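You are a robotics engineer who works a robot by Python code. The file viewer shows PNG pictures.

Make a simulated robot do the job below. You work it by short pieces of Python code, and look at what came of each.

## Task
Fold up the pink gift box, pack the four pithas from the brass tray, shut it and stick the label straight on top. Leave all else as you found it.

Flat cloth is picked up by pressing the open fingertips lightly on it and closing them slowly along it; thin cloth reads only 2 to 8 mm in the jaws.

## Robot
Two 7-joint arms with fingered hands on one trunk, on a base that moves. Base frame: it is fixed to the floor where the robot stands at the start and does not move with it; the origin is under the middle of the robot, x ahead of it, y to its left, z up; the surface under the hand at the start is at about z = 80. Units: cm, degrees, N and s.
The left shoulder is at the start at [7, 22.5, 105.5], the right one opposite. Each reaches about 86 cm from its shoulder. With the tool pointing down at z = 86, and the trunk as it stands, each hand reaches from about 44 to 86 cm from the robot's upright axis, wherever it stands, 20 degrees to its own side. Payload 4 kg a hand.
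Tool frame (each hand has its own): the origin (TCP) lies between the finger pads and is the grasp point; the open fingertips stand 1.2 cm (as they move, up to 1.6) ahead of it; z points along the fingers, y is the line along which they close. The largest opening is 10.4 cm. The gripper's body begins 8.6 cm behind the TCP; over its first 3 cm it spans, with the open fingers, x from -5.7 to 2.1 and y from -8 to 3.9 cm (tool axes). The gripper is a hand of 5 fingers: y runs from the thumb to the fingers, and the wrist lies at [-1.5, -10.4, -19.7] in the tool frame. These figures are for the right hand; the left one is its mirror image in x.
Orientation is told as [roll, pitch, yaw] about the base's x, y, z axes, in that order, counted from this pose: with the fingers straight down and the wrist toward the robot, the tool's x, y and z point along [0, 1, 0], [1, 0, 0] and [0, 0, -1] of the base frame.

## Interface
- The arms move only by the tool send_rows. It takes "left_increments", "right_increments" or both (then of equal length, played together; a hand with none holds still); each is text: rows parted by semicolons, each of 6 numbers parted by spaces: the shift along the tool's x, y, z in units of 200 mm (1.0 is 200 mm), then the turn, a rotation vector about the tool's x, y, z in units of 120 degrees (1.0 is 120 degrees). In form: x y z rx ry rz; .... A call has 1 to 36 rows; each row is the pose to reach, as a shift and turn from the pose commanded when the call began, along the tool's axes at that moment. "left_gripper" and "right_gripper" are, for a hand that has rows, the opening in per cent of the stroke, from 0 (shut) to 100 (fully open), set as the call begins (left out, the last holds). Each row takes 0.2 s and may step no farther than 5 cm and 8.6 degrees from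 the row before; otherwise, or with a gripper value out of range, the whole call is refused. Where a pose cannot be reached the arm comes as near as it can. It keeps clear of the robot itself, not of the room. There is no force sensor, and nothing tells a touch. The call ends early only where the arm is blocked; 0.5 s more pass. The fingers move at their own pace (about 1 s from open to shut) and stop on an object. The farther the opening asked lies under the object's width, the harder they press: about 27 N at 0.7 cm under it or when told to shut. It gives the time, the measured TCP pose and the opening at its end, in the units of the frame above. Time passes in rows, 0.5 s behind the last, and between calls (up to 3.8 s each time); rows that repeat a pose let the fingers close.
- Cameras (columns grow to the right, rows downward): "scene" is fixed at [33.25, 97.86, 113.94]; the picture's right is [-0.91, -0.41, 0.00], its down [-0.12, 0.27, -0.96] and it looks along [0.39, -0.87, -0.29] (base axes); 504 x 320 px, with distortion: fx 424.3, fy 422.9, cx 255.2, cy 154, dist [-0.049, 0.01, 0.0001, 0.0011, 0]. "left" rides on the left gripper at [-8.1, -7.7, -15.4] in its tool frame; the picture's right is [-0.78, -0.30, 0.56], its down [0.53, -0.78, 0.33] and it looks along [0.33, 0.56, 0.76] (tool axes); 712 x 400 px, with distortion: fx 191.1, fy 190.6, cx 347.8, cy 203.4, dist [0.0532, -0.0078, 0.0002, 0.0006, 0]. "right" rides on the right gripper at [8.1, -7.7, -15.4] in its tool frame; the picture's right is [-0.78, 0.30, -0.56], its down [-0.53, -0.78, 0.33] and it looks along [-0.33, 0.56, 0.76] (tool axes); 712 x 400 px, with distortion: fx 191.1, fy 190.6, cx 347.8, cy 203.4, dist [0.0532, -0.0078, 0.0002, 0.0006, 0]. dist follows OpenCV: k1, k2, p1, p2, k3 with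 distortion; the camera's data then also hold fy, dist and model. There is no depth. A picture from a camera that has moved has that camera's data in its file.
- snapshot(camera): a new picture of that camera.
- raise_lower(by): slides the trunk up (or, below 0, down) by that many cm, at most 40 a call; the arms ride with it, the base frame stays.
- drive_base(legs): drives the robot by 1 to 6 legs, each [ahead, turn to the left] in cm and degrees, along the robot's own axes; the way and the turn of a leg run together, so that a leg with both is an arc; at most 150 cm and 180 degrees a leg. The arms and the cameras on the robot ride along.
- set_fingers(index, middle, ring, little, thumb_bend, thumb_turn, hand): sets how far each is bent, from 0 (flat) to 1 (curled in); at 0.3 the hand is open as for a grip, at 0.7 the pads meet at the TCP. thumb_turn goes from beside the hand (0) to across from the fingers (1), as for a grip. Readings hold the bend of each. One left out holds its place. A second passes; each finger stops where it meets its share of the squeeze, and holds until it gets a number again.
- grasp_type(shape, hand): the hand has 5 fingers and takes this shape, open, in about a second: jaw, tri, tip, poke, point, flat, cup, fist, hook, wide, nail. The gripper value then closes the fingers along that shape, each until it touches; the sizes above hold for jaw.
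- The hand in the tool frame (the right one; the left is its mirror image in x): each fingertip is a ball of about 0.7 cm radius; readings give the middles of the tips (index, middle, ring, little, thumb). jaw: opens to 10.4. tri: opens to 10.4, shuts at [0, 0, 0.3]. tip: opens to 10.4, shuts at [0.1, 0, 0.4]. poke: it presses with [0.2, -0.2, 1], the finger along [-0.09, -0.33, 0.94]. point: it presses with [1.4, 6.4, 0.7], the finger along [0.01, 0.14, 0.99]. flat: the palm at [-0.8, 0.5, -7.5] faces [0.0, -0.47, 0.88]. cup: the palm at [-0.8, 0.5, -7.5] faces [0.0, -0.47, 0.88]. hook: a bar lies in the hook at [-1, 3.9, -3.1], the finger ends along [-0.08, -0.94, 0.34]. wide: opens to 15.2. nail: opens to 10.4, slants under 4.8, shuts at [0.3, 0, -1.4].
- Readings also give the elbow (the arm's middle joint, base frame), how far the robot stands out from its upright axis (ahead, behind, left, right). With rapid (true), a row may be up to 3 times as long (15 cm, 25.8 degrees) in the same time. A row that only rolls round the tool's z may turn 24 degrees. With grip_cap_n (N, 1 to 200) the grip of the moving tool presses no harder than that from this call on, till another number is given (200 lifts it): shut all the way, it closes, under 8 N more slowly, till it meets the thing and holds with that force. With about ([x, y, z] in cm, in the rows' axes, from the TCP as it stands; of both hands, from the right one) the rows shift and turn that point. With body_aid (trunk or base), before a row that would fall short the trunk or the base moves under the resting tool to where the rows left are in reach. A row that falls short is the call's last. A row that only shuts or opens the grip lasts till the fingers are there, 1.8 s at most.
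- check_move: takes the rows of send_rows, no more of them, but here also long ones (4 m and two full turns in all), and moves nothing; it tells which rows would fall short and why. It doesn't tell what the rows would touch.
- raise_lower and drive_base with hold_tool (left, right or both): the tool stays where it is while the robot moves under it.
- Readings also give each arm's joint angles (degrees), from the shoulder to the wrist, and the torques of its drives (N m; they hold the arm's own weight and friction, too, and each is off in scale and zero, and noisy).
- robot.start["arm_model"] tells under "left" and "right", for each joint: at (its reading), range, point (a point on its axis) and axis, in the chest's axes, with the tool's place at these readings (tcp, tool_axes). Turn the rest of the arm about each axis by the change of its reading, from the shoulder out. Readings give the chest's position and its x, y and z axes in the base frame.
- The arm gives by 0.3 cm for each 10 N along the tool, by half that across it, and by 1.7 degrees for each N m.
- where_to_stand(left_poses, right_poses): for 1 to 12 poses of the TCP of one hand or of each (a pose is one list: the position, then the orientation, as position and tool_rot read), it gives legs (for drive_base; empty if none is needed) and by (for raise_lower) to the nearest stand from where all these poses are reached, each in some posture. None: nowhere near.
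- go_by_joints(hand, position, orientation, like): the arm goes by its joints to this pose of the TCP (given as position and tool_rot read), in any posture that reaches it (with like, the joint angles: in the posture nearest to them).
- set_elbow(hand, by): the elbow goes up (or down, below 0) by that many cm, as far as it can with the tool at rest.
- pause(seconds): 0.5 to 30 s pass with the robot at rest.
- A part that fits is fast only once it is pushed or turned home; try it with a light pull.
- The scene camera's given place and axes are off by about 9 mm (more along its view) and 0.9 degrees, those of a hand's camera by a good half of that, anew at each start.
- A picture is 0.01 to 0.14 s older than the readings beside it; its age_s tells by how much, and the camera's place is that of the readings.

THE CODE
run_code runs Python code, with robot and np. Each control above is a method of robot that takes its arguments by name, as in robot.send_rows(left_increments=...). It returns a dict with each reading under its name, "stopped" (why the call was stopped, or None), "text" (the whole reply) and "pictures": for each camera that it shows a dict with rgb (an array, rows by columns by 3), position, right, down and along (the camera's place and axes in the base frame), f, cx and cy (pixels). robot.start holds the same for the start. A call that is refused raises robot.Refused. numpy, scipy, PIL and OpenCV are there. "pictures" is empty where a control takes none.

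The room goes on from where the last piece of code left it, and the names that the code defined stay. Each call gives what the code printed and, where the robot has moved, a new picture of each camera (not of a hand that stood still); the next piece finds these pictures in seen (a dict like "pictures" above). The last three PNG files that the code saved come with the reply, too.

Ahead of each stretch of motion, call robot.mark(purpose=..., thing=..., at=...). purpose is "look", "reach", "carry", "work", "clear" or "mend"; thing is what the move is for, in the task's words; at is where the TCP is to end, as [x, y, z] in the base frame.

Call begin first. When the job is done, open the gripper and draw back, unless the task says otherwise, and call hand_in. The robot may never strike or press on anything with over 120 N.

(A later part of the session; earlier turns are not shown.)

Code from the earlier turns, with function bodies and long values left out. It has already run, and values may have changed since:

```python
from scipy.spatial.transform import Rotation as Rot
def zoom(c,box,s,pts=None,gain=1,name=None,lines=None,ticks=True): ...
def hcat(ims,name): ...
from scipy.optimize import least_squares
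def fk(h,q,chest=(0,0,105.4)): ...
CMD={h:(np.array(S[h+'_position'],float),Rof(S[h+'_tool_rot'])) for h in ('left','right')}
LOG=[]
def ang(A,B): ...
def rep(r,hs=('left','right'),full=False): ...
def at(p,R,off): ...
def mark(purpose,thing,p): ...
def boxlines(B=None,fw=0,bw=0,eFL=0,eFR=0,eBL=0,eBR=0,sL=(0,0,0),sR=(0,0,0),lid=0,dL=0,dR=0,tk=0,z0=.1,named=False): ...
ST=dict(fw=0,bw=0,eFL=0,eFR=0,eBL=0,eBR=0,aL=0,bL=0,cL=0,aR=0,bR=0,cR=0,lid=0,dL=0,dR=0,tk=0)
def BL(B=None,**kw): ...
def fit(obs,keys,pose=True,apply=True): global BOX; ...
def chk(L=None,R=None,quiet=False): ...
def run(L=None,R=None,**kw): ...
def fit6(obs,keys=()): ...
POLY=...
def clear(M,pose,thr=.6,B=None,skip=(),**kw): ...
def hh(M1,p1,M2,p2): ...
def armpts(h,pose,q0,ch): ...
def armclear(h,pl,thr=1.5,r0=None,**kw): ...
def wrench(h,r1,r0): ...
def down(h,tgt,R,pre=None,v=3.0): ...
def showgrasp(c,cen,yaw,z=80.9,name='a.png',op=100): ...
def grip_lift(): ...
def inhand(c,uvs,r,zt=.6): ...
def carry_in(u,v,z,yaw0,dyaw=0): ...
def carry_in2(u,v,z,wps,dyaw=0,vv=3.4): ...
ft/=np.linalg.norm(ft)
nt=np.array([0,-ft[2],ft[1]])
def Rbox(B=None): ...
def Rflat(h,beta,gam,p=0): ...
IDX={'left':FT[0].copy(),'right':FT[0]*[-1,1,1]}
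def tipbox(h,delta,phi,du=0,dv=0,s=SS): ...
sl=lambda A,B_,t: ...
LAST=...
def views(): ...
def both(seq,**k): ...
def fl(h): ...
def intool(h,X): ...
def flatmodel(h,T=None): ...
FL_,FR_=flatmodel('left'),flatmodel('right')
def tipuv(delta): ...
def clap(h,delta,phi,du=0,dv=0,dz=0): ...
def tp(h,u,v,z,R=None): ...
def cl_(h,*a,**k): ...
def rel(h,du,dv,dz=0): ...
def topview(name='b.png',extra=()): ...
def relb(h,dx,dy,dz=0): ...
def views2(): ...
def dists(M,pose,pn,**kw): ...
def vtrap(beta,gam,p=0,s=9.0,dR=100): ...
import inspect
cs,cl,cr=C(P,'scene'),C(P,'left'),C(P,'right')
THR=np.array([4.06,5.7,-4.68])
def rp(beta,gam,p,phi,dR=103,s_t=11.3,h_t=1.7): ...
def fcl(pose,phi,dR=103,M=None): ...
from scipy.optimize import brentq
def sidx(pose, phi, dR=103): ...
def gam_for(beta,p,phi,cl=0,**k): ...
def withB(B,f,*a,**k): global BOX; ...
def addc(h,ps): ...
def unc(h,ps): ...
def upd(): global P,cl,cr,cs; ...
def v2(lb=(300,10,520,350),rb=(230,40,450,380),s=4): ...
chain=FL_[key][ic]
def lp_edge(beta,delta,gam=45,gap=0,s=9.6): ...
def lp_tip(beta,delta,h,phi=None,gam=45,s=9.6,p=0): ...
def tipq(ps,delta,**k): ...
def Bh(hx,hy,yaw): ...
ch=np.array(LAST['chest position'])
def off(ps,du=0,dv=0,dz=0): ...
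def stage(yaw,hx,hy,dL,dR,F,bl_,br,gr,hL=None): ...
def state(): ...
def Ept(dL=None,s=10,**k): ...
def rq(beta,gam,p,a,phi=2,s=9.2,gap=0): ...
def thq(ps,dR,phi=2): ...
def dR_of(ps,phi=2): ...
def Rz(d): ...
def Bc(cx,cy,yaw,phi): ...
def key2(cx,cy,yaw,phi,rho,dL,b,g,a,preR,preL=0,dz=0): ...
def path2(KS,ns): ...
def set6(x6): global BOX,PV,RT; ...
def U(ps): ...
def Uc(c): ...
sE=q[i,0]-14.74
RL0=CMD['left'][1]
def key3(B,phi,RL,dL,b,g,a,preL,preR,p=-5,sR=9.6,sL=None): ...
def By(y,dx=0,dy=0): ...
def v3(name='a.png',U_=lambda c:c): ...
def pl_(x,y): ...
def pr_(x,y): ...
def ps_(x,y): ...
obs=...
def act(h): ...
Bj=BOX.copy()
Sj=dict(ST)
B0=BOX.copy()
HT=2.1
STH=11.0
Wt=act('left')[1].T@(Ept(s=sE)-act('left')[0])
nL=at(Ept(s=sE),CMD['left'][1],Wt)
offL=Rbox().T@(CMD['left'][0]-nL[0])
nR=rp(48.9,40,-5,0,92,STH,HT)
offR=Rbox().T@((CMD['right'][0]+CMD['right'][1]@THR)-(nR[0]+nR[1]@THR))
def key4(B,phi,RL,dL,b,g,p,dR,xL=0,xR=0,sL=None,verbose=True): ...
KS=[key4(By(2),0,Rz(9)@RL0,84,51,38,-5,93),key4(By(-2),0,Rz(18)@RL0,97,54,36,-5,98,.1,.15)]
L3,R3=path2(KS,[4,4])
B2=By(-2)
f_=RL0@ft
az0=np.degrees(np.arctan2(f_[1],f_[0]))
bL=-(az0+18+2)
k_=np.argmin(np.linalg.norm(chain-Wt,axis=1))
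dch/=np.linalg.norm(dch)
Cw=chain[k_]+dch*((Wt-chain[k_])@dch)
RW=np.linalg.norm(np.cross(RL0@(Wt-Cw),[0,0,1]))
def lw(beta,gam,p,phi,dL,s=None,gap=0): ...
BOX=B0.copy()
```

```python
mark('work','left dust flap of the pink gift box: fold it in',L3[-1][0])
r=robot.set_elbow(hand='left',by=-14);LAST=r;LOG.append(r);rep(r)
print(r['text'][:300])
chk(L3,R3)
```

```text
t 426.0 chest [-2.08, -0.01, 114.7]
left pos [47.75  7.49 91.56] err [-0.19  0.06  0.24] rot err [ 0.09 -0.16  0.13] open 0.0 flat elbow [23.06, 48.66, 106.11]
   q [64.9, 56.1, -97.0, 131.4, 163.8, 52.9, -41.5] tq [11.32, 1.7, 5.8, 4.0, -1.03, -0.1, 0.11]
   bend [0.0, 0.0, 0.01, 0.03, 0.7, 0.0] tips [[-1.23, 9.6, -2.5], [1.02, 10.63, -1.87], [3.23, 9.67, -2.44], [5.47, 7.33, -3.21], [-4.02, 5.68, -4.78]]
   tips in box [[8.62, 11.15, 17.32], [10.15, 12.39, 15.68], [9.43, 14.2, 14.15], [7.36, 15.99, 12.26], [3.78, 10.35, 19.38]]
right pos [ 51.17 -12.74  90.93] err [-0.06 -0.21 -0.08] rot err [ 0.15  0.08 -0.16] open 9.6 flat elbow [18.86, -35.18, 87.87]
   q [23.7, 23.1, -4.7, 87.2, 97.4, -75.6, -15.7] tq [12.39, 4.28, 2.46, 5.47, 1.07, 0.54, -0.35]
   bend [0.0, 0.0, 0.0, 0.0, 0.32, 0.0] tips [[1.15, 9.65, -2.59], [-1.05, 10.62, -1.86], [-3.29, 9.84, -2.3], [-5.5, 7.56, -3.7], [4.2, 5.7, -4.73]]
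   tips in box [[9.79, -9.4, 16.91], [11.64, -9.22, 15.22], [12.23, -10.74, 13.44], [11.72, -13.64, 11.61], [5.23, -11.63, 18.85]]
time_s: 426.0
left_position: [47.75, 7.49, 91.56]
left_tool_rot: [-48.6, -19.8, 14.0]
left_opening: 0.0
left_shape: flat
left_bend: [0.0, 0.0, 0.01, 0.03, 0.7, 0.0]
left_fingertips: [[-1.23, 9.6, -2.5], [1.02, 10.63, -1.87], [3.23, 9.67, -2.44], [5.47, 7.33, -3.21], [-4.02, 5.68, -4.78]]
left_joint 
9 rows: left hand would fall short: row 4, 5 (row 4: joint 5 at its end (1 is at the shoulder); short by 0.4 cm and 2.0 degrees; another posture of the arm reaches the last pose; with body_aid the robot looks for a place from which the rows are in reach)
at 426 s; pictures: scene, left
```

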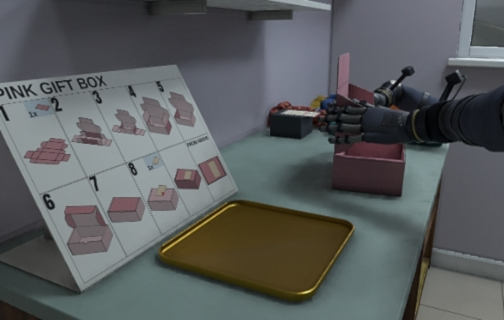

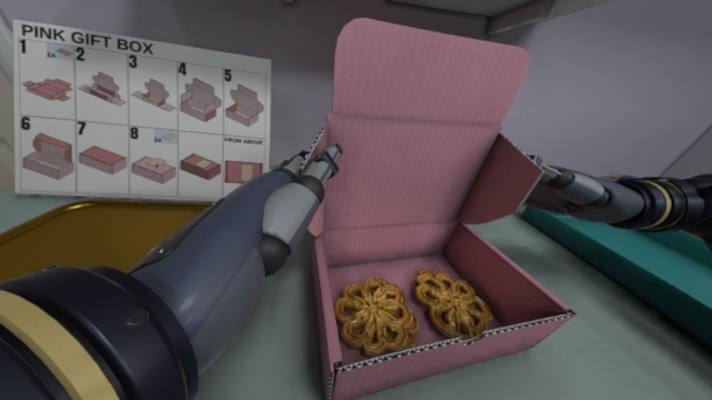

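```python
BOX=B0.copy()
def key5(B,phi,bl_,gl,dL,b,g,dR,xL=0,xR=0,pL=0,pR=-5,sL=None,verbose=True):
    def f():
        Ln=lw(bl_,gl,pL,phi,dL,sL);Rn=rp(b,g,pR,phi,dR,STH,HT)
        if verbose: print(' L',{k:v for k,v in clear(FL_,Ln,.9,lid=phi,dL=dL,dR=dR).items() if 'iwL' not in k and 'eFL' not in k},'\n R',round(sidx(Rn,phi,dR),2),clear(FR_,Rn,.9,lid=phi,dL=dL,dR=dR))
        return off(Ln,*(offL+[0,-xL,0])),off(Rn,*(offR+[0,xR,0])),np.array(B)
    return withB(B,f)
k0=key5(B0,0,7+B0[3],45,68,48.9,40,92,verbose=False);print(k0[0][0]-CMD['left'][0],ang(k0[0][1],CMD['left'][1]))
for yaw,dx in ((-20,-1),(-15,-1),(-10,-1)):
    KS=[key5(By((yaw+6)/2,dx/2),0,0,49,83,51,38,93,verbose=False),key5(By(yaw,dx),0,-13,53,97,54,36,98,.1,.15,verbose=False)]
    L3,R3=path2(KS,[5,5]);print(yaw);chk(L3,R3)
```

```text
[-0.02  0.    0.16] 1.0987163836603971e-14
-20
11 rows: left hand would fall short: row 7, 8, 9, 10, 11 (row 7: joint 3, 5 at its end (1 is at the shoulder); short by 0.4 cm and 1.0 degrees; another posture of the arm reaches the last pose; with body_aid the robot looks for a place from which the rows are in reach)
-15
11 rows: left hand would fall short: row 6, 7, 8, 9, 10, 11 (row 6: joint 3, 5 at its end (1 is at the shoulder); short by 0.6 cm and 1.0 degrees; another posture of the arm reaches the last pose; with body_aid the robot looks for a place from which the rows are in reach)
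-10
11 rows: left hand would fall short: row 5, 6, 7, 8, 9, 10, 11 (row 5: joint 5 at its end (1 is at the shoulder); short by 0.6 cm and 2.0 degrees; another posture of the arm reaches the last pose; with body_aid the robot looks for a place from which the rows are in reach)
at 426 s; pictures: scene
```

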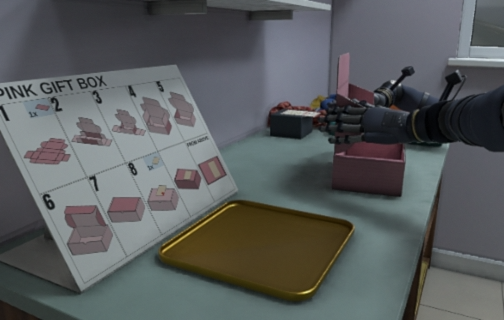

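```python
def ik3(h,ps,q0,ch,q3):
    def f(x):
        q=np.r_[x[:2],q3,x[2:]];a,Bm,J=fk(h,q,ch);return np.r_[a-ps[0],Rot.from_matrix(Bm@ps[1].T).as_rotvec()*20]
    s=least_squares(f,np.delete(q0,2));return np.r_[s.x[:2],q3,s.x[2:]]
ch=np.array(LAST['chest position']);q0=np.array(LAST['left_joint angles'])
for yaw,pL,dz,phi in ((-2,0,0,0),(-10,0,0,0),(-20,0,0,0),(-10,0,8,0),(-10,8,0,0),(-10,-8,0,0),(-10,0,-8,0),(-10,0,0,15),(-10,0,0,40),(-10,0,8,40)):
    ps=withB(By(yaw,-1),lw,-13,55,pL,phi,97);q=q0.copy();out=[]
    for q3 in (-140,-125,-100,-75,-50,-25):
        q=ik3('left',ps,q,ch+[0,0,dz],q3);out.append(round(q[4]))
    print(yaw,pL,dz,phi,out,np.round(q))
```

```text
-2 0 0 0 [189, 182, 172, 165, 159, 156] [  -1.   -4.  -25.  130.  156.   63. -127.]
-10 0 0 0 [180, 176, 173, 170, 168, 169] [   4.    6.  -25.  129.  169.   62. -126.]
-20 0 0 0 [170, 171, 173, 176, 180, 185] [  10.   15.  -25.  125.  185.   58. -128.]
-10 0 8 0 [170, 165, 160, 157, 157, 165] [  -3.    8.  -25.  119.  165.   46. -122.]
-10 8 0 0 [189, 188, 185, 183, 179, 174] [   9.    6.  -25.  130.  174.   75. -125.]
-10 -8 0 0 [171, 165, 160, 157, 157, 164] [   1.    6.  -25.  126.  164.   50. -125.]
-10 0 -8 0 [192, 191, 188, 184, 180, 173] [  16.    4.  -25.  134.  173.   80. -128.]
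-10 0 0 15 [175, 171, 167, 164, 163, 167] [  -2.    7.  -25.  131.  167.   58. -126.]
-10 0 0 40 [167, 161, 156, 154, 154, 163] [ -11.    9.  -25.  129.  163.   48. -123.]
-10 0 8 40 [158, 152, 145, 142, 142, 155] [ -15.   10.  -25.  117.  155.   33. -113.]
at 426 s; pictures: none, as the robot has not moved
```

```python
BOX=B0.copy()
KS=[key5(By(0,-.2),0,-3,50,83,51,38,93,pL=-7),key5(By(-6,-.4),0,-13,55,97,54,36,98,.1,.15,pL=-11)]
L3,R3=path2(KS,[5,4]);chk(L3,R3)
for k in [(CMD['left'],CMD['right'])]+KS: print(np.round(k[0][0]+k[0][1]@Wt,2),np.round(k[1][0]+k[1][1]@IDX['right'],2),np.round(k[1][0]+k[1][1]@THR,2))
print(withB(KS[-1][2],armclear,'left',[KS[-1][0]],3,lid=0,dL=97))
```

```text
L {'idx-lid-': 0.6, 'idx-dL-': 0.6, 'palm-dL-': -0.1, 'idx1-dL-': 0.4, 'idx2-dL-': -0.3, 'th-dL+': 0.8} 
 R 0.31 {'idx-lid-': 0.5, 'idx1-lid-': 0.3, 'idx-dR+': 0.5, 'idx1-dR-': 0.3, 'th-dR-': -0.0}
 L {'idx-lid+': 0.2, 'idx1-lid+': 0.7, 'idx-dL-': 0.1, 'idx1-dL-': 0.2, 'palm-dL-': -0.2, 'idx2-dL-': -0.3} 
 R 0.07 {'idx-lid-': 0.3, 'idx1-lid-': 0.1, 'idx2-lid-': 0.8, 'idx-dR+': 0.4, 'idx1-dR-': 0.1, 'th-dR-': -0.0, 'idx2-dR-': 0.8}
10 rows: every row is in reach
[48.   11.46 97.56] [58.75 -9.44 96.81] [ 54.6  -12.29  98.72]
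[48.73  9.72 97.66] [ 57.47 -10.29  96.75] [ 53.19 -12.89  98.72]
[49.53  7.87 97.59] [ 56.11 -10.61  96.69] [ 51.76 -13.05  98.72]
[({}, np.float64(0.0))]
at 426 s; pictures: scene
```

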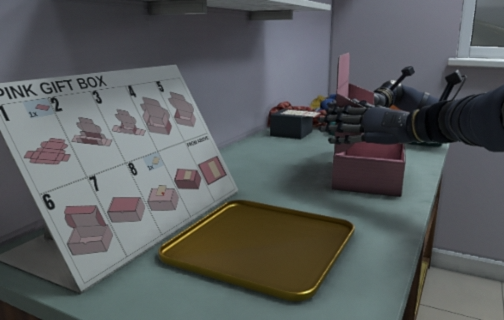

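```python
r0=LAST
mark('work','left dust flap of the pink gift box: fold it in',L3[-1][0])
r=run(L3,R3)
upd()
BOX=KS[-1][2].copy();ST.update(dL=97,dR=98,lid=0)
def v3(name='a.png',U_=lambda c:c,lb=(200,20,580,400),rb=(200,20,440,400)):
    global LB_,RB_
    LB_,RB_=lb,rb
    a=zoom(U_(cl),lb,2.6,lines=BL(),gain=1.4); b=zoom(U_(cr),rb,2.6,lines=BL(),gain=1.4); hcat([a,b],name)
    zoom(U_(cs),(280,40,440,210),6,lines=BL(),gain=1.5,name='c.png')
def pl_(x,y): return (LB_[0]+x/2.6-.5,LB_[1]+y/2.6-.5)
def pr_(x,y): return (RB_[0]+(x-round((LB_[2]-LB_[0])*2.6))/2.6-.5,RB_[1]+y/2.6-.5)
v3()
print(np.round(wrench('left',r,r0),1),np.round(wrench('right',r,r0),1))
```

```text
t 428.5 chest [-2.09, 0.0, 114.7]
left pos [51.38  5.26 91.1 ] err [-0.22  0.02  0.14] rot err [-0.17 -0.24 -0.01] open 0.0 flat elbow [28.3, 41.41, 101.38]
   q [61.0, 39.0, -96.9, 124.6, 155.0, 81.2, -49.3] tq [12.53, -0.18, 5.87, 4.27, -0.97, -0.27, 0.03]
   bend [0.0, 0.0, 0.01, 0.02, 0.7, 0.0] tips [[-1.19, 9.82, -2.71], [1.02, 10.63, -1.87], [3.23, 9.67, -2.44], [5.51, 7.4, -3.38], [-4.02, 5.57, -4.73]]
   tips in box [[9.96, 9.56, 18.93], [11.33, 11.19, 17.62], [10.45, 13.01, 16.19], [8.33, 14.69, 14.22], [5.11, 7.04, 19.43]]
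right pos [ 48.04 -12.78  91.35] err [ 0.05 -0.23  0.14] rot err [ 0.23  0.08 -0.44] open 9.6 flat elbow [13.68, -35.96, 85.71]
   q [13.3, 23.9, -0.7, 99.7, 95.4, -68.9, -7.2] tq [9.56, 4.01, 2.04, 5.3, 1.21, 0.4, -0.48]
   bend [0.01, 0.0, 0.0, 0.0, 0.33, 0.01] tips [[1.23, 9.65, -2.39], [-1.05, 10.62, -1.86], [-3.29, 9.84, -2.3], [-5.5, 7.56, -3.7], [4.12, 5.57, -4.73]]
   tips in box [[7.08, -10.17, 16.97], [8.91, -10.33, 15.23], [9.23, -11.81, 13.35], [8.29, -14.53, 11.41], [2.35, -12.22, 18.96]]
[ 1.6 -5.6  2.   0.8  0.5  0.7] [-7.5 -0.2 -4.   0.9 -0.6 -1.3]
at 429 s; pictures: scene, right, left, a.png, c.png
```

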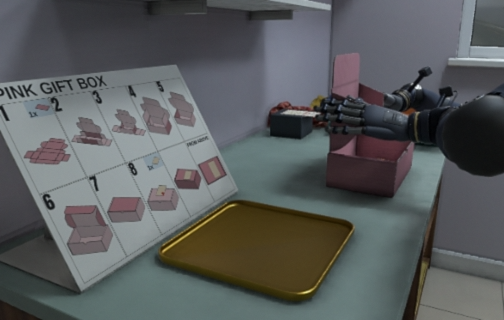

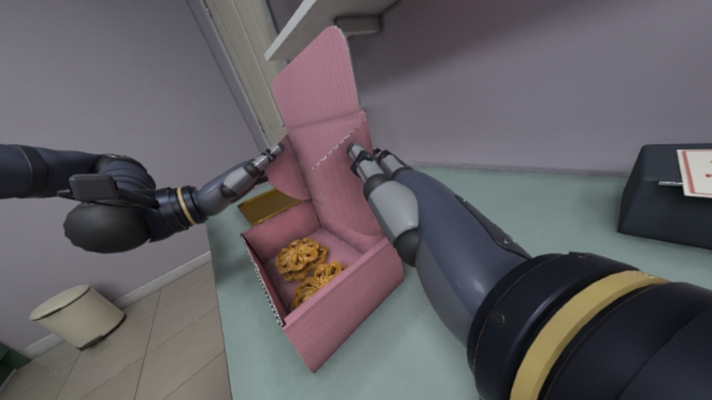

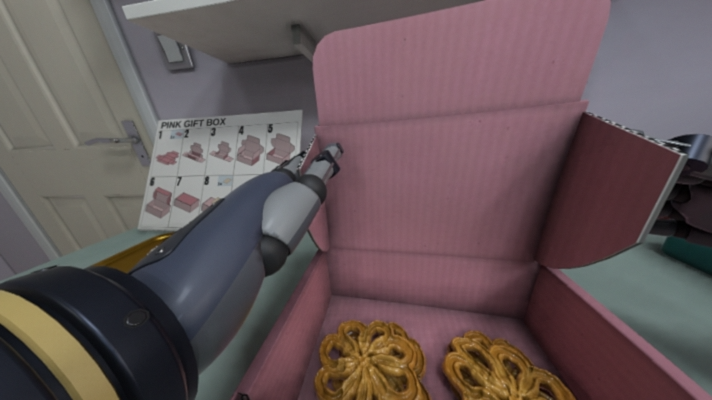

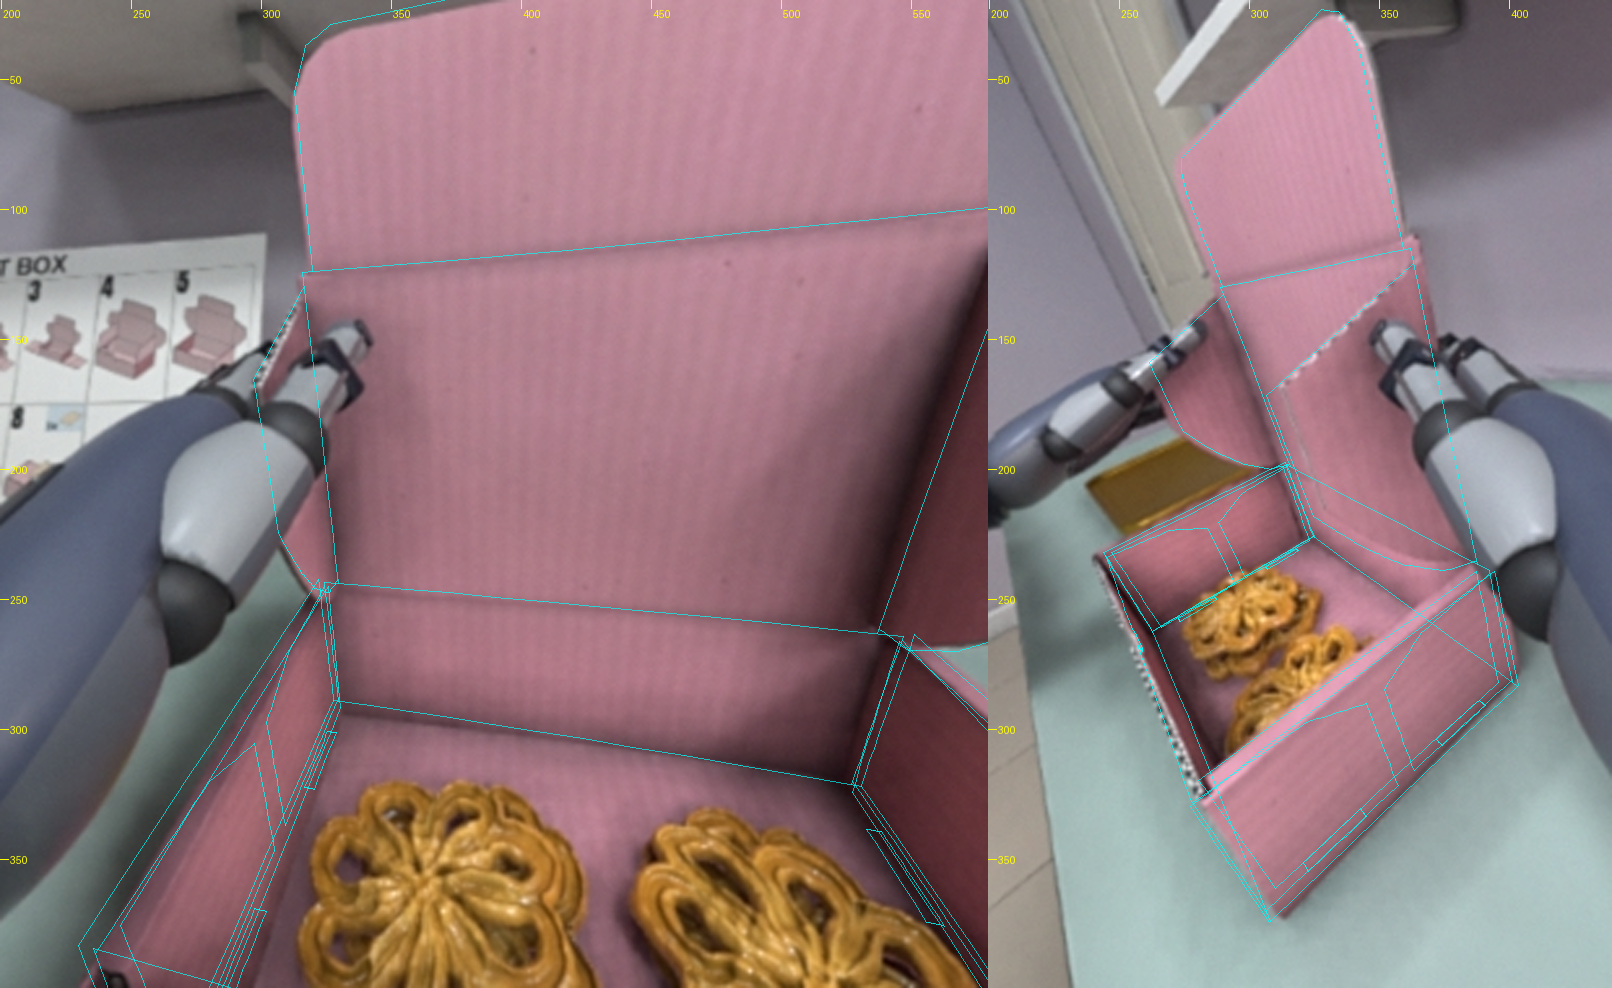

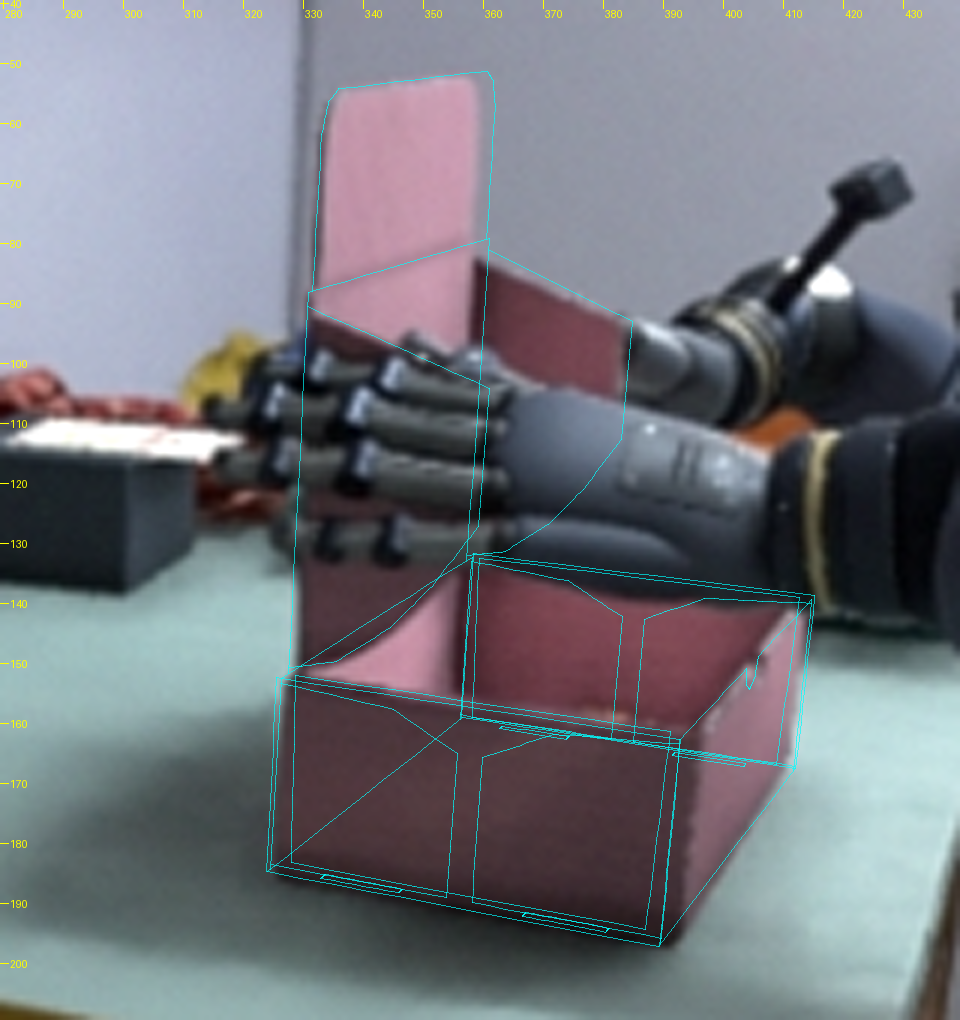

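```python
obs=[(cl,'lid',(28.85,10.7),pl_(301,280)),(cl,'lid',(28.85,-10.7),(587,100.5)),(cl,'lid',(14.74,10.55),pl_(337,592)),(cl,'lid',(14.74,-10.55),pl_(873,628)),(cl,'base',(7.1,10.75,.15),pl_(340,712)),(cl,'dR',(26.5,-17.1),(686,154)),(cl,'dR',(21,-17.1),(641,242)),(cl,'dL',(26.5,17.1),pl_(258,388)),(cl,'dL',(21,17.1),pl_(281,545)),
(cr,'base',(-7.3,-11.7,0),pr_(1284,918)),(cr,'owR',(-7.25,-19.17,0),pr_(1206,806)),(cr,'owL',(-7.25,19.17,0),pr_(1093,556)),(cr,'lid',(28.85,-10.7),pr_(1417,234)),(cr,'dR',(26.5,-17.1),pr_(1281,388)),(cr,'dL',(21,17.1),pr_(1182,432)),(cs,'base',(-7.3,11.7,0),ps_(675,945)),(cs,'dR',(26.5,-17.1),ps_(627,322)),(cs,'lid',(28.85,-10.7),ps_(477,250))]
fit(obs,['lid','dR','dL']);state()
Bj=BOX.copy();Sj=dict(ST)
for c_ in (cl,cr): fit([x for x in obs if x[0] is c_],['lid','dR','dL'],apply=False)
a=zoom(cl,(500,80,712,330),4,lines=BL(dR=90),gain=1.8);b=zoom(cl,(270,110,370,280),6,lines=BL(dL=90),gain=1.5);hcat([a,b],'a.png')
```

```text
box [47.62 -1.54 79.92 -3.72] {'lid': -0.1, 'dR': 93.6, 'dL': 100.3} res [5.8, 4.1, 2.9, 4.7, 0.8, 15.7, 8.3, 11.5, 3.5, 2.5, 1.0, 1.6, 3.8, 5.5, 1.3, 0.8, 3.0, 2.3]
{'idx-lid+': -0.1, 'idx1-lid+': 0.2, 'idx-dL-': -0.1, 'palm-dL-': -0.2, 'idx1-dL-': -0.0, 'th2-dL+': 1.1, 'idx2-dL-': -0.2, 'th-dL+': 0.8} [[8.59, 11.18, 18.93], [9.66, 13.01, 17.62], [8.48, 14.66, 16.19], [6.1, 15.95, 14.22], [4.24, 7.86, 19.43]]
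{'idx-lid-': 0.3, 'idx1-lid-': 0.2, 'idx-dR-': 0.3, 'idx1-dR-': 0.2, 'th-dR-': 0.3} [[9.13, -8.76, 16.97], [10.96, -8.6, 15.23], [11.53, -10.0, 13.35], [11.07, -12.84, 11.41], [4.82, -11.58, 18.96]]
box [47.57 -1.95 79.92 -2.66] {'lid': 0.5, 'dR': 96.5, 'dL': 97.9} res [5.0, 8.3, 0.9, 3.0, 1.7, 14.3, 10.0, 9.9, 1.4]
box [47.67 -1.54 79.92 -4.09] {'lid': 0.5, 'dR': 87.9, 'dL': 102.0} res [2.2, 0.7, 2.2, 4.2, 3.2, 1.1]
at 429 s; pictures: a.png
```

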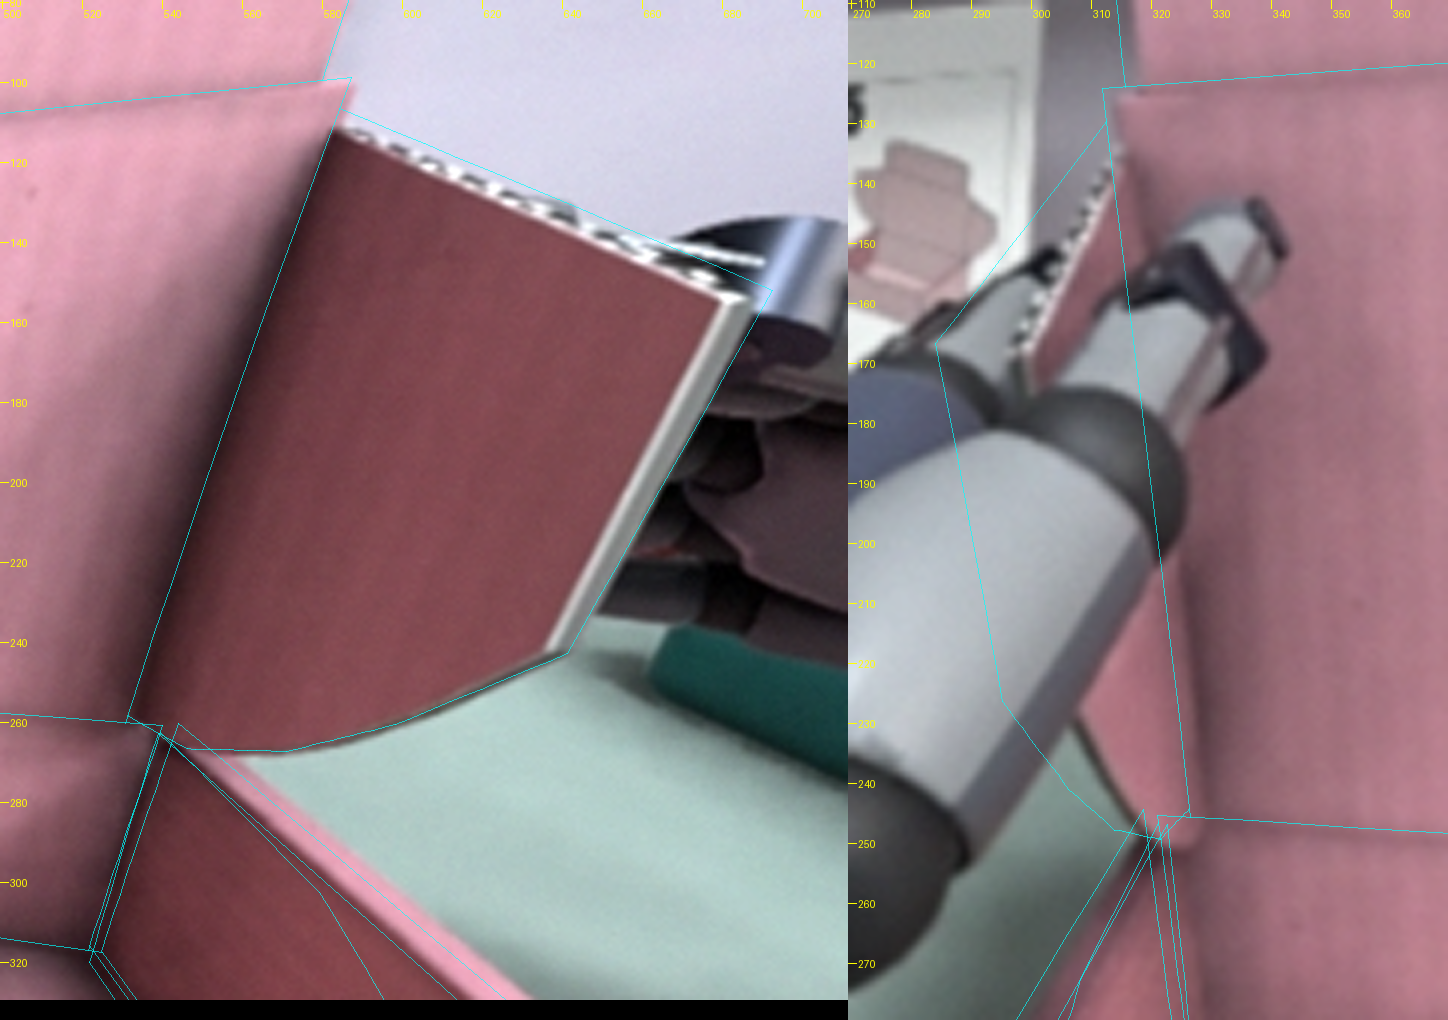

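```python
src=inspect.getsource(boxlines);print([l for l in src.split('\n') if '17.1' in l or 'dust' in l.lower() or '10.55' in l])
BOX=np.array([47.6,-1.65,79.92,-3.5]);ST.update(lid=0,dL=99,dR=91);B0=BOX.copy()
def bgp(h,R):
    Rb=Rbox().T@R;f=Rb@ft;n=Rb@nt;s=1 if h=='left' else -1
    b=np.degrees(np.arctan2(-s*f[1],f[0]));p=np.degrees(np.arcsin(-f[2]));bb,pp=np.radians([b,p])
    a=np.array([np.cos(bb),-s*np.sin(bb),0]);inn=np.array([-np.sin(bb),-s*np.cos(bb),0]);up=a*np.sin(pp)+np.array([0,0,1.])*np.cos(pp)
    return b,np.degrees(np.arctan2(-n@up,n@inn)),p
bl0=bgp('left',CMD['left'][1]);br0=bgp('right',CMD['right'][1]);print(bl0,br0)
print('thumb',thq(act('right'),91,0))
HT=2.25;STH=11.3
nL=lw(*bl0,0,99);offL=Rbox().T@(CMD['left'][0]-nL[0]);nR=rp(*br0,0,91,STH,HT);offR=Rbox().T@(CMD['right'][0]-nR[0]);print(offL,offR)
def gsol(b,p,phi,dR,cl=.1,h=None):
    f=lambda g:sidx(rp(b,g,p,phi,dR,STH,h or HT),phi,dR)-cl
    gs=np.arange(phi*.8+5,phi*1.3+70,3.);v=np.array([f(g) for g in gs])
    i=np.where(v>0)[0]
    return brentq(f,gs[i[0]-1],gs[i[0]]) if len(i) else gs[v.argmax()]
for b in (51.5,46):
    print(b,[(phi,round(gsol(b,-5,phi,100))) for phi in (0,10,20,30,42,50)])
```

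```text
["    add('lid',TL,[(14.74,10.55),(28.8,10.55),(28.8,-10.55),(14.74,-10.55)])", "        add('d'+n,TL@hinge((0,10.55*s),(s,0,0),d),m([(14.95,10.55),(15.4,12.3),(16.9,14.2),(18.6,15.6),(20.94,17.08),(25.87,17.1),(28.3,10.55)]))"]
(np.float64(-10.499999999999995), np.float64(55.0), np.float64(-10.999999999999993)) (np.float64(51.50000000000001), np.float64(36.0), np.float64(-4.999999999999991))
thumb [11.35  2.26  0.08]
[ 0.63  0.09 -0.28] [-0.09  0.21 -0.08]
51.5 [(0, 42), (10, 51), (20, 60), (30, 70), (42, 85), (50, 96)]
46 [(0, 37), (10, 45), (20, 54), (30, 64), (42, 80), (50, 91)]
at 429 s; pictures: none, as the robot has not moved
```

```python
for n,s in(('dL',1),('dR',-1)): POLY[n]=[(u,v*s) for u,v in [(14.95,10.55),(15.4,12.3),(16.9,14.2),(18.6,15.6),(20.94,17.08),(25.87,17.1),(28.3,10.55)]]
def ktilt(phi,x=1,verbose=True):
    t=phi/42
    g=gsol(50,-5,phi,99)
    return key5(B0,phi,-10.5,55+9*t,100,50,g,99,.3*x,.35*x,pL=-11+8*t,verbose=verbose)
KT=[ktilt(p_) for p_ in (4,12,21,31,42)]
L4,R4=path2(KT,[3,3,3,3,3]);chk(L4,R4)
for k in [(CMD['left'],CMD['right'])]+KT: print(np.round(k[0][0]+k[0][1]@Wt,2),np.round(k[1][0]+k[1][1]@IDX['right'],2),np.round(k[1][0]+k[1][1]@THR,2))
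print(armclear('left',[KT[-1][0]],3,lid=42,dL=100),armclear('right',[KT[-1][1]],3,lid=42,dL=100), hh(FL_,KT[-1][0],FR_,KT[-1][1]))
```

```text
L {'idx-lid-': -0.4, 'idx1-lid+': 0.2, 'idx-dL-': -0.4, 'idx1-dL-': -0.3, 'palm-dL-': -0.2, 'idx2-dL-': -0.3} 
 R 0.1 {'idx-lid-': 0.3, 'idx1-lid-': 0.1, 'idx-dR+': 0.3, 'idx1-dR-': 0.1, 'th-dR-': -0.0}
 L {'idx-lid-': -0.4, 'idx1-lid+': 0.2, 'idx-dL-': -0.4, 'idx1-dL-': -0.3, 'palm-dL-': -0.2, 'idx2-dL-': -0.3} 
 R 0.1 {'idx-lid-': 0.2, 'idx1-lid-': 0.1, 'idx-dR+': 0.2, 'idx1-dR-': 0.1, 'th-dR-': -0.0}
 L {'idx-lid+': -0.4, 'idx1-lid+': 0.3, 'idx-dL-': -0.4, 'idx1-dL-': -0.3, 'palm-dL-': -0.2, 'idx2-dL-': -0.3} 
 R 0.1 {'idx-lid-': 0.1, 'idx1-lid-': 0.1, 'idx-dR-': 0.1, 'idx1-dR-': 0.1, 'th-dR-': -0.0}
 L {'idx-lid-': -0.4, 'idx1-lid+': 0.7, 'idx-dL-': -0.4, 'idx1-dL-': -0.2, 'palm-dL-': -0.3, 'idx2-dL-': -0.3} 
 R 0.1 {'idx-lid-': 0.1, 'idx1-lid-': 0.1, 'idx-dR-': 0.1, 'idx1-dR-': 0.1, 'th-dR-': -0.0}
 L {'idx-lid+': 0.4, 'idx-dL-': -0.2, 'idx1-dL-': -0.1, 'palm-dL-': -0.4, 'idx2-dL-': -0.3, 'palm-owL-': 0.8, 'palm-topL-': 0.8} 
 R 0.1 {'idx-lid-': 0.1, 'idx1-lid-': 0.1, 'idx-dR-': 0.1, 'idx1-dR-': 0.1, 'th-dR-': -0.0}
16 rows: every row is in reach
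[49.53  7.87 97.59] [ 56.11 -10.61  96.69] [ 51.76 -13.05  98.72]
[48.83  7.5  97.09] [ 55.55 -10.23  96.73] [ 50.93 -12.33  98.53]
[47.54  7.58 95.96] [ 54.2  -10.31  96.41] [ 49.42 -12.23  97.98]
[46.29  7.66 94.48] [ 52.76 -10.39  95.84] [ 47.83 -12.14  97.12]
[45.18  7.72 92.62] [ 51.36 -10.53  95.11] [ 46.25 -12.04  95.88]
[44.33  7.78 90.39] [ 50.   -10.62  94.11] [ 44.78 -11.95  94.23]
[({}, np.float64(0.0))] [({}, np.float64(0.0))] (15.3, np.str_('th'), np.str_('idx'))
at 429 s; pictures: scene
```

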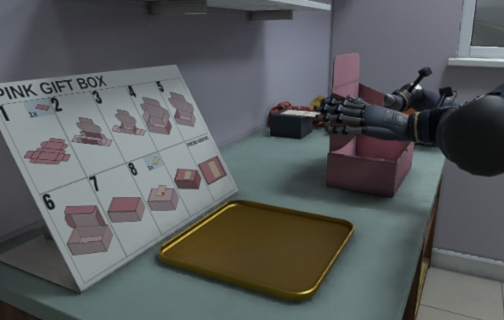

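```python
L4,R4=path2(KT[:3],[3,3,3])
r0=LAST
mark('work','lid of the pink gift box: bring it down with the dust flaps inside',R4[-1][0])
r=run(L4,R4)
upd()
ST.update(dL=100,dR=99,lid=21)
v3(lb=(230,20,712,400),rb=(180,20,440,400))
print(np.round(wrench('left',r,r0),1),np.round(wrench('right',r,r0),1))
```

```text
t 431.0 chest [-2.1, -0.01, 114.57]
left pos [47.78  5.69 87.74] err [-0.07  0.17  0.2 ] rot err [-0.12 -0.27  0.25] open 9.59 flat elbow [27.86, 41.47, 100.19]
   q [58.7, 38.2, -100.4, 127.7, 155.7, 87.2, -52.1] tq [11.09, 0.59, 5.49, 4.24, -1.05, -0.06, 0.04]
   bend [0.0, 0.0, 0.01, 0.02, 0.7, 0.0] tips [[-1.26, 9.7, -2.74], [1.02, 10.63, -1.87], [3.23, 9.67, -2.44], [5.48, 7.27, -3.32], [-4.02, 5.57, -4.73]]
   tips in box [[5.49, 10.97, 15.36], [6.53, 13.0, 14.09], [5.22, 14.71, 12.87], [2.61, 15.99, 11.1], [1.34, 7.66, 16.0]]
right pos [ 46.03 -13.68  89.04] err [-0.17 -0.21  0.07] rot err [ 0.08  0.12 -0.3 ] open 0.0 flat elbow [10.02, -37.33, 85.57]
   q [6.0, 26.9, 0.1, 111.5, 84.8, -62.9, -16.4] tq [7.11, 4.4, 1.85, 4.93, 0.92, 0.53, -0.47]
   bend [0.0, 0.0, 0.0, 0.0, 0.7, 0.0] tips [[1.17, 9.84, -2.89], [-1.05, 10.62, -1.86], [-3.29, 9.84, -2.3], [-5.5, 7.56, -3.7], [3.78, 5.64, -4.72]]
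   tips in box [[5.72, -8.9, 16.43], [7.77, -8.92, 14.88], [8.7, -10.75, 13.61], [8.52, -13.96, 12.31], [0.88, -10.89, 17.12]]
[-2.7  2.1 -2.5 -0.5 -0.7  0.1] [-6.6 -0.7 -3.5  0.4 -0.7 -1.5]
at 431 s; pictures: scene, right, left, a.png, c.png
```

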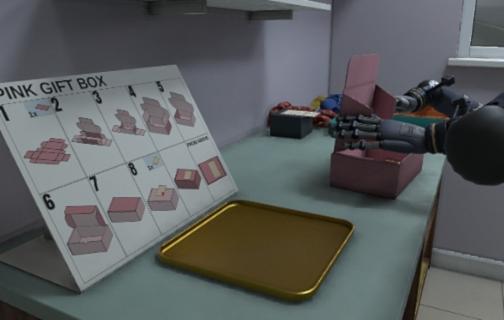

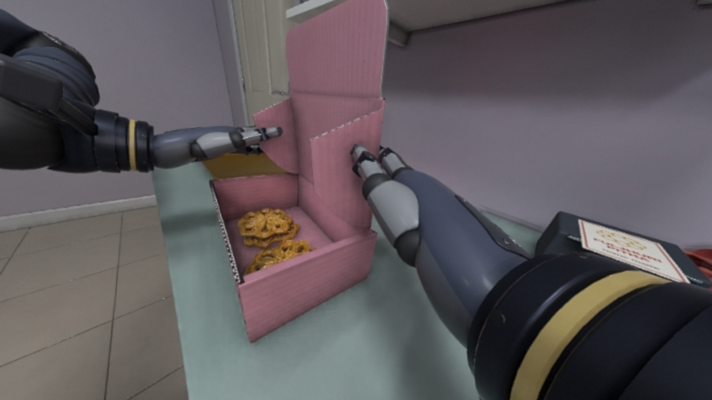

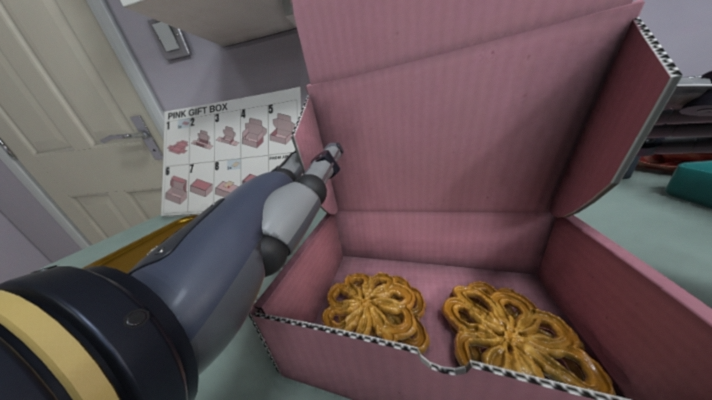

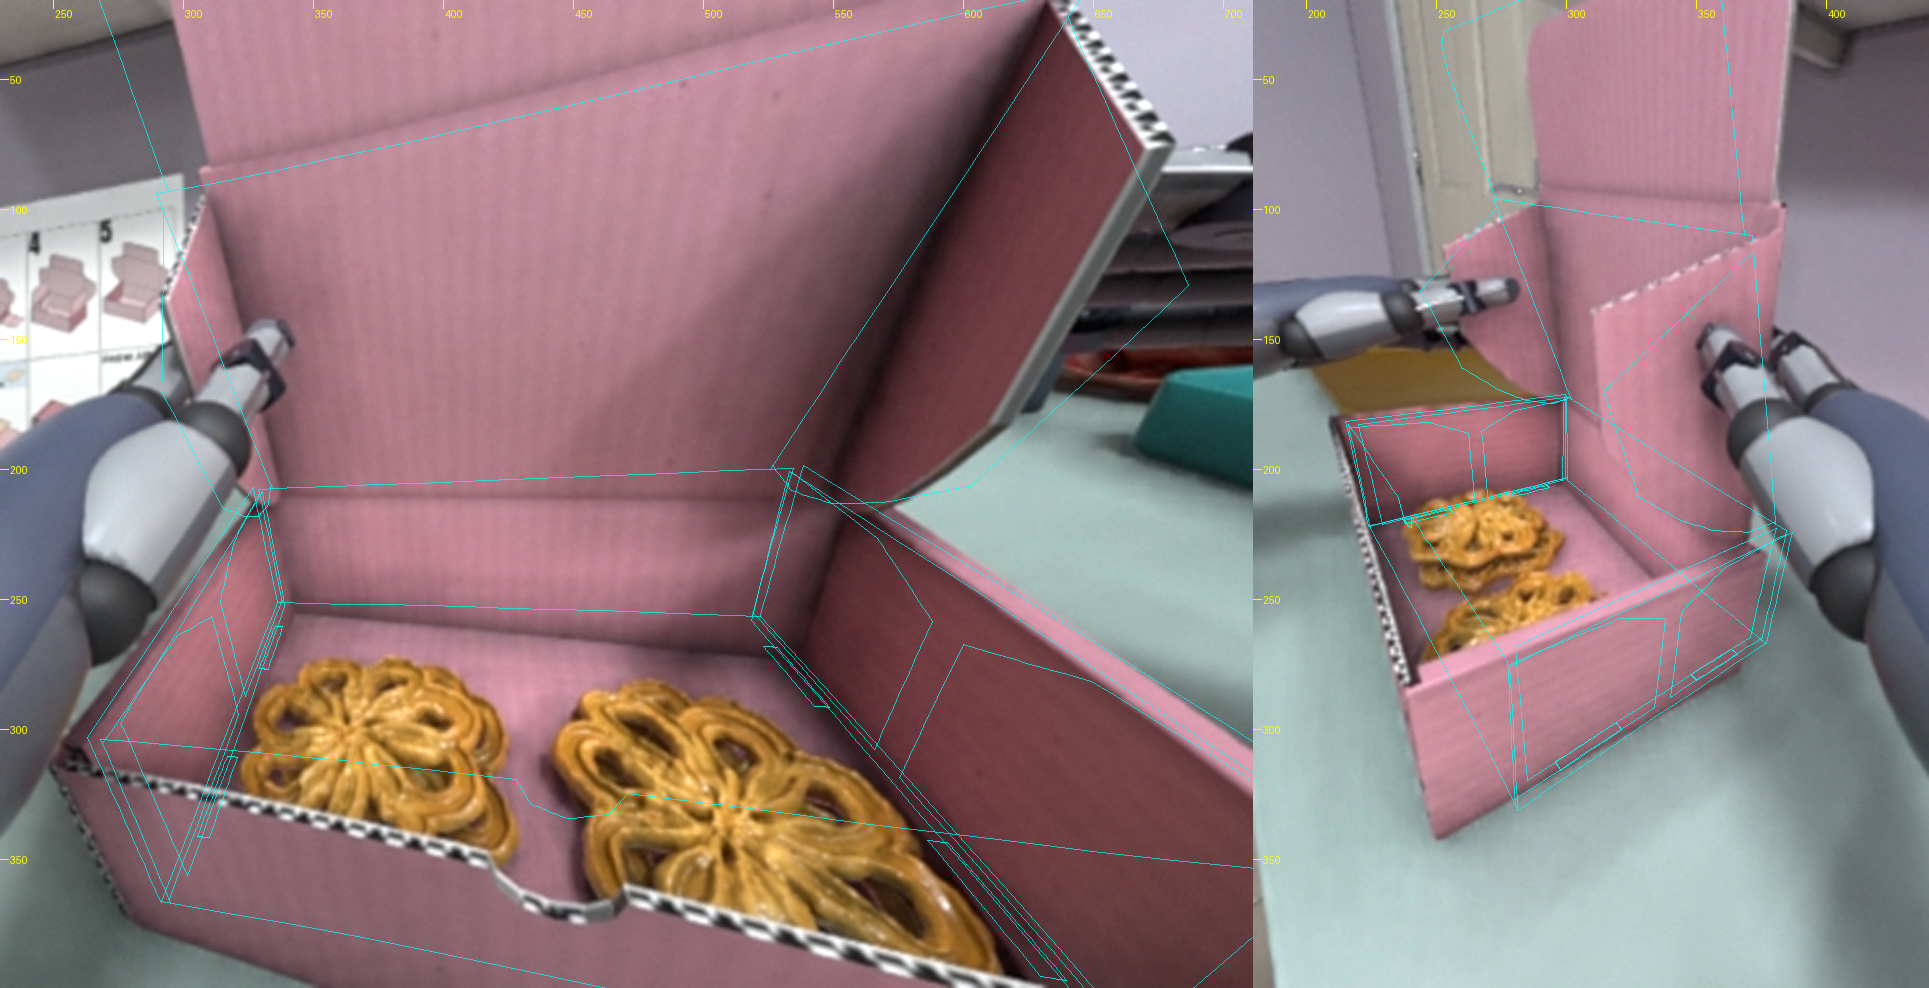

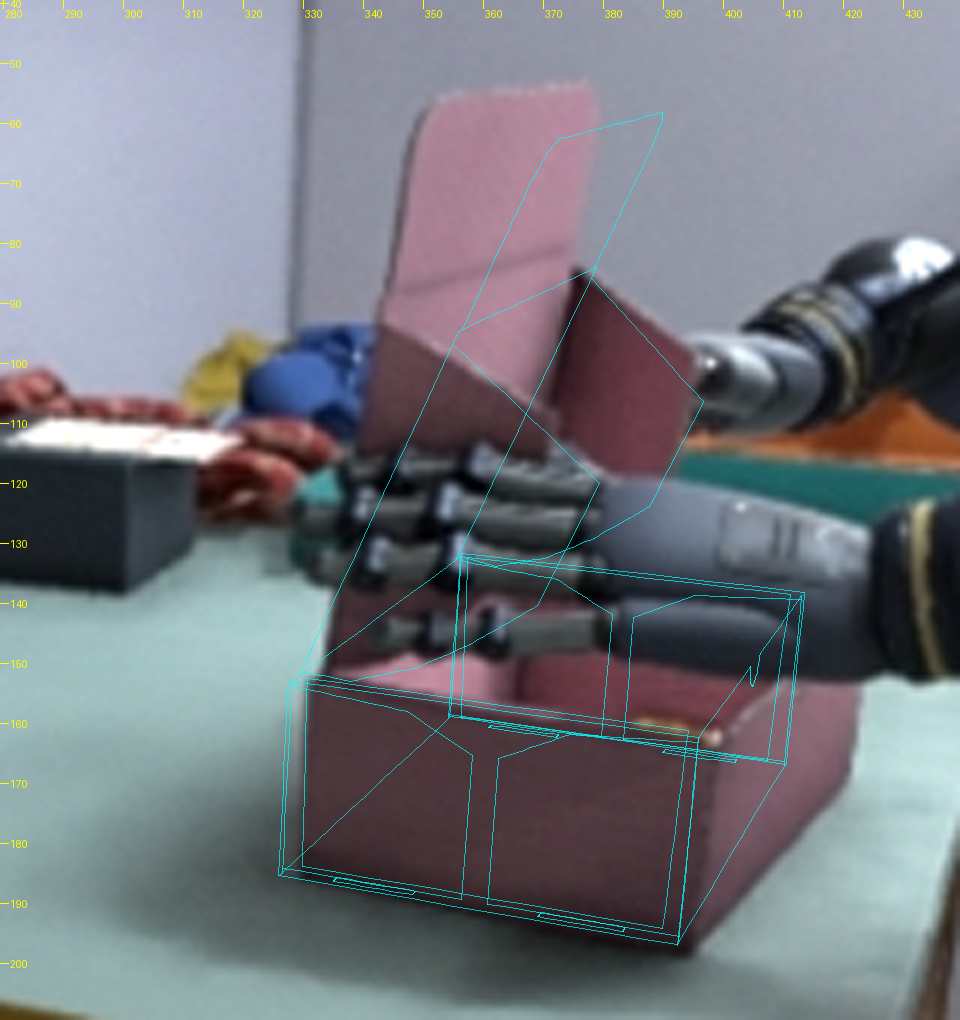

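```python
BOX=np.array([45.5,-1.5,79.92,-9]);ST.update(lid=9)
obs=[(cl,'lid',(28.85,10.7),pl_(201,168)),(cl,'lid',(14.74,10.55),pl_(280,497)),(cl,'lid',(14.74,-10.55),pl_(845,497)),(cl,'owL',(-7.25,19.17,0),pl_(50,765)),(cl,'base',(-7.3,11.7,0),pl_(128,915)),(cl,'dR',(25.87,-17.1),pl_(1158,148)),(cl,'dR',(20.94,-17.1),pl_(1000,428)),(cl,'dL',(25.87,17.1),pl_(166,300)),
(cr,'base',(-7.3,-11.7,0),pr_(1438,840)),(cr,'owR',(-7.25,-19.17,0),pr_(1405,690)),(cr,'owL',(-7.25,19.17,0),pr_(1330,420)),(cr,'lid',(28.85,-10.7),pr_(1786,204)),(cr,'dR',(25.87,-17.1),pr_(1593,312)),(cr,'dL',(25.87,17.1),pr_(1443,247)),
(cs,'base',(-7.3,11.7,0),ps_(695,955)),(cs,'base',(7.3,11.7,0),ps_(297,890)),(cs,'lid',(28.85,10.7),ps_(382,297)),(cs,'dR',(25.87,-17.1),ps_(697,362)),(cs,'base',(-7.3,-11.7,0),ps_(848,787))]
fit(obs,['lid','dR','dL']);fit6(obs,['lid','dR','dL']);state();topview()
print('thumb',thq(act('right'),ST['dR'],ST['lid']),fcl(act('right'),ST['lid'],ST['dR']))
Ml=flatmodel('left',LAST['left_fingertips']);d,sg,q=dists(Ml,act('left'),'dL')
for nm in('idx','idx1','idx2','mid','mid1','mid2','palm','th'):
    m=np.where(Ml['n']==nm)[0];i=m[d[m].argmin()];print(nm,round(d[i],2),np.round(q[i]-[14.74,10.55,0],1))
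v3(lb=(230,20,712,400),rb=(180,20,440,400))
```

```text
box [46.   -1.47 79.92 -8.84] {'lid': 6.8, 'dR': 107.8, 'dL': 100.9} res [2.6, 1.2, 3.7, 5.0, 2.5, 2.9, 3.6, 1.0, 2.7, 2.4, 1.6, 1.4, 1.5, 1.2, 1.3, 2.3, 0.6, 2.0, 1.1]
[ 45.98  -1.47  79.89  -0.06   0.04  -8.85   6.61 107.59 100.82] [2.5 0.8 3.9 4.6 2.9 2.9 3.2 0.7 3.  2.3 1.5 1.6 1.3 1.4 1.3 2.1 0.6 2.  1.1]
{'idx-lid+': 0.2, 'idx-dL-': 0.2, 'palm-dL-': 0.8, 'idx1-dL-': 0.3, 'idx2-dL-': -0.0, 'th-dL+': 1.0} [[6.05, 11.5, 15.36], [6.9, 13.61, 14.09], [5.44, 15.19, 12.87], [2.72, 16.23, 11.1], [2.23, 7.81, 16.0]]
{'idx-lid-': 0.3, 'idx1-lid-': 0.1, 'idx2-lid-': 0.8, 'idx-dR+': 0.4, 'idx1-dR-': 0.1, 'th-dR-': 0.1, 'idx2-dR-': 0.8} [[8.13, -8.27, 16.43], [10.18, -8.09, 14.88], [11.28, -9.82, 13.61], [11.39, -13.04, 12.31], [3.5, -10.7, 17.12]]
thumb [10.08  2.58 -0.03] {'idx': (-0.26, 9.0, -11.0, -0.3), 'mid': (1.65, 7.9, -12.0, -2.0), 'rin': (3.17, 6.2, -12.4, -3.5), 'lit': (4.38, 4.1, -12.9, -4.5), 'tip': [8.2, -8.1, -1.6], 'wr': [-2.6, -32.4, 17.1]}
idx 0.18 [ 7.9  0.  -0.9]
idx1 0.27 [ 8.9  4.4 -1.1]
idx2 -0.0 [ 8.4  7.  -0.8]
mid 2.2 [ 6.7 -0.5 -2.9]
mid1 2.24 [ 7.7  3.9 -3.1]
mid2 1.71 [ 7.4  6.8 -2.6]
palm 0.75 [ 8.4  8.6 -1.2]
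th 1.0 [8.7 7.  2. ]
at 431 s; pictures: b.png, a.png, c.png
```

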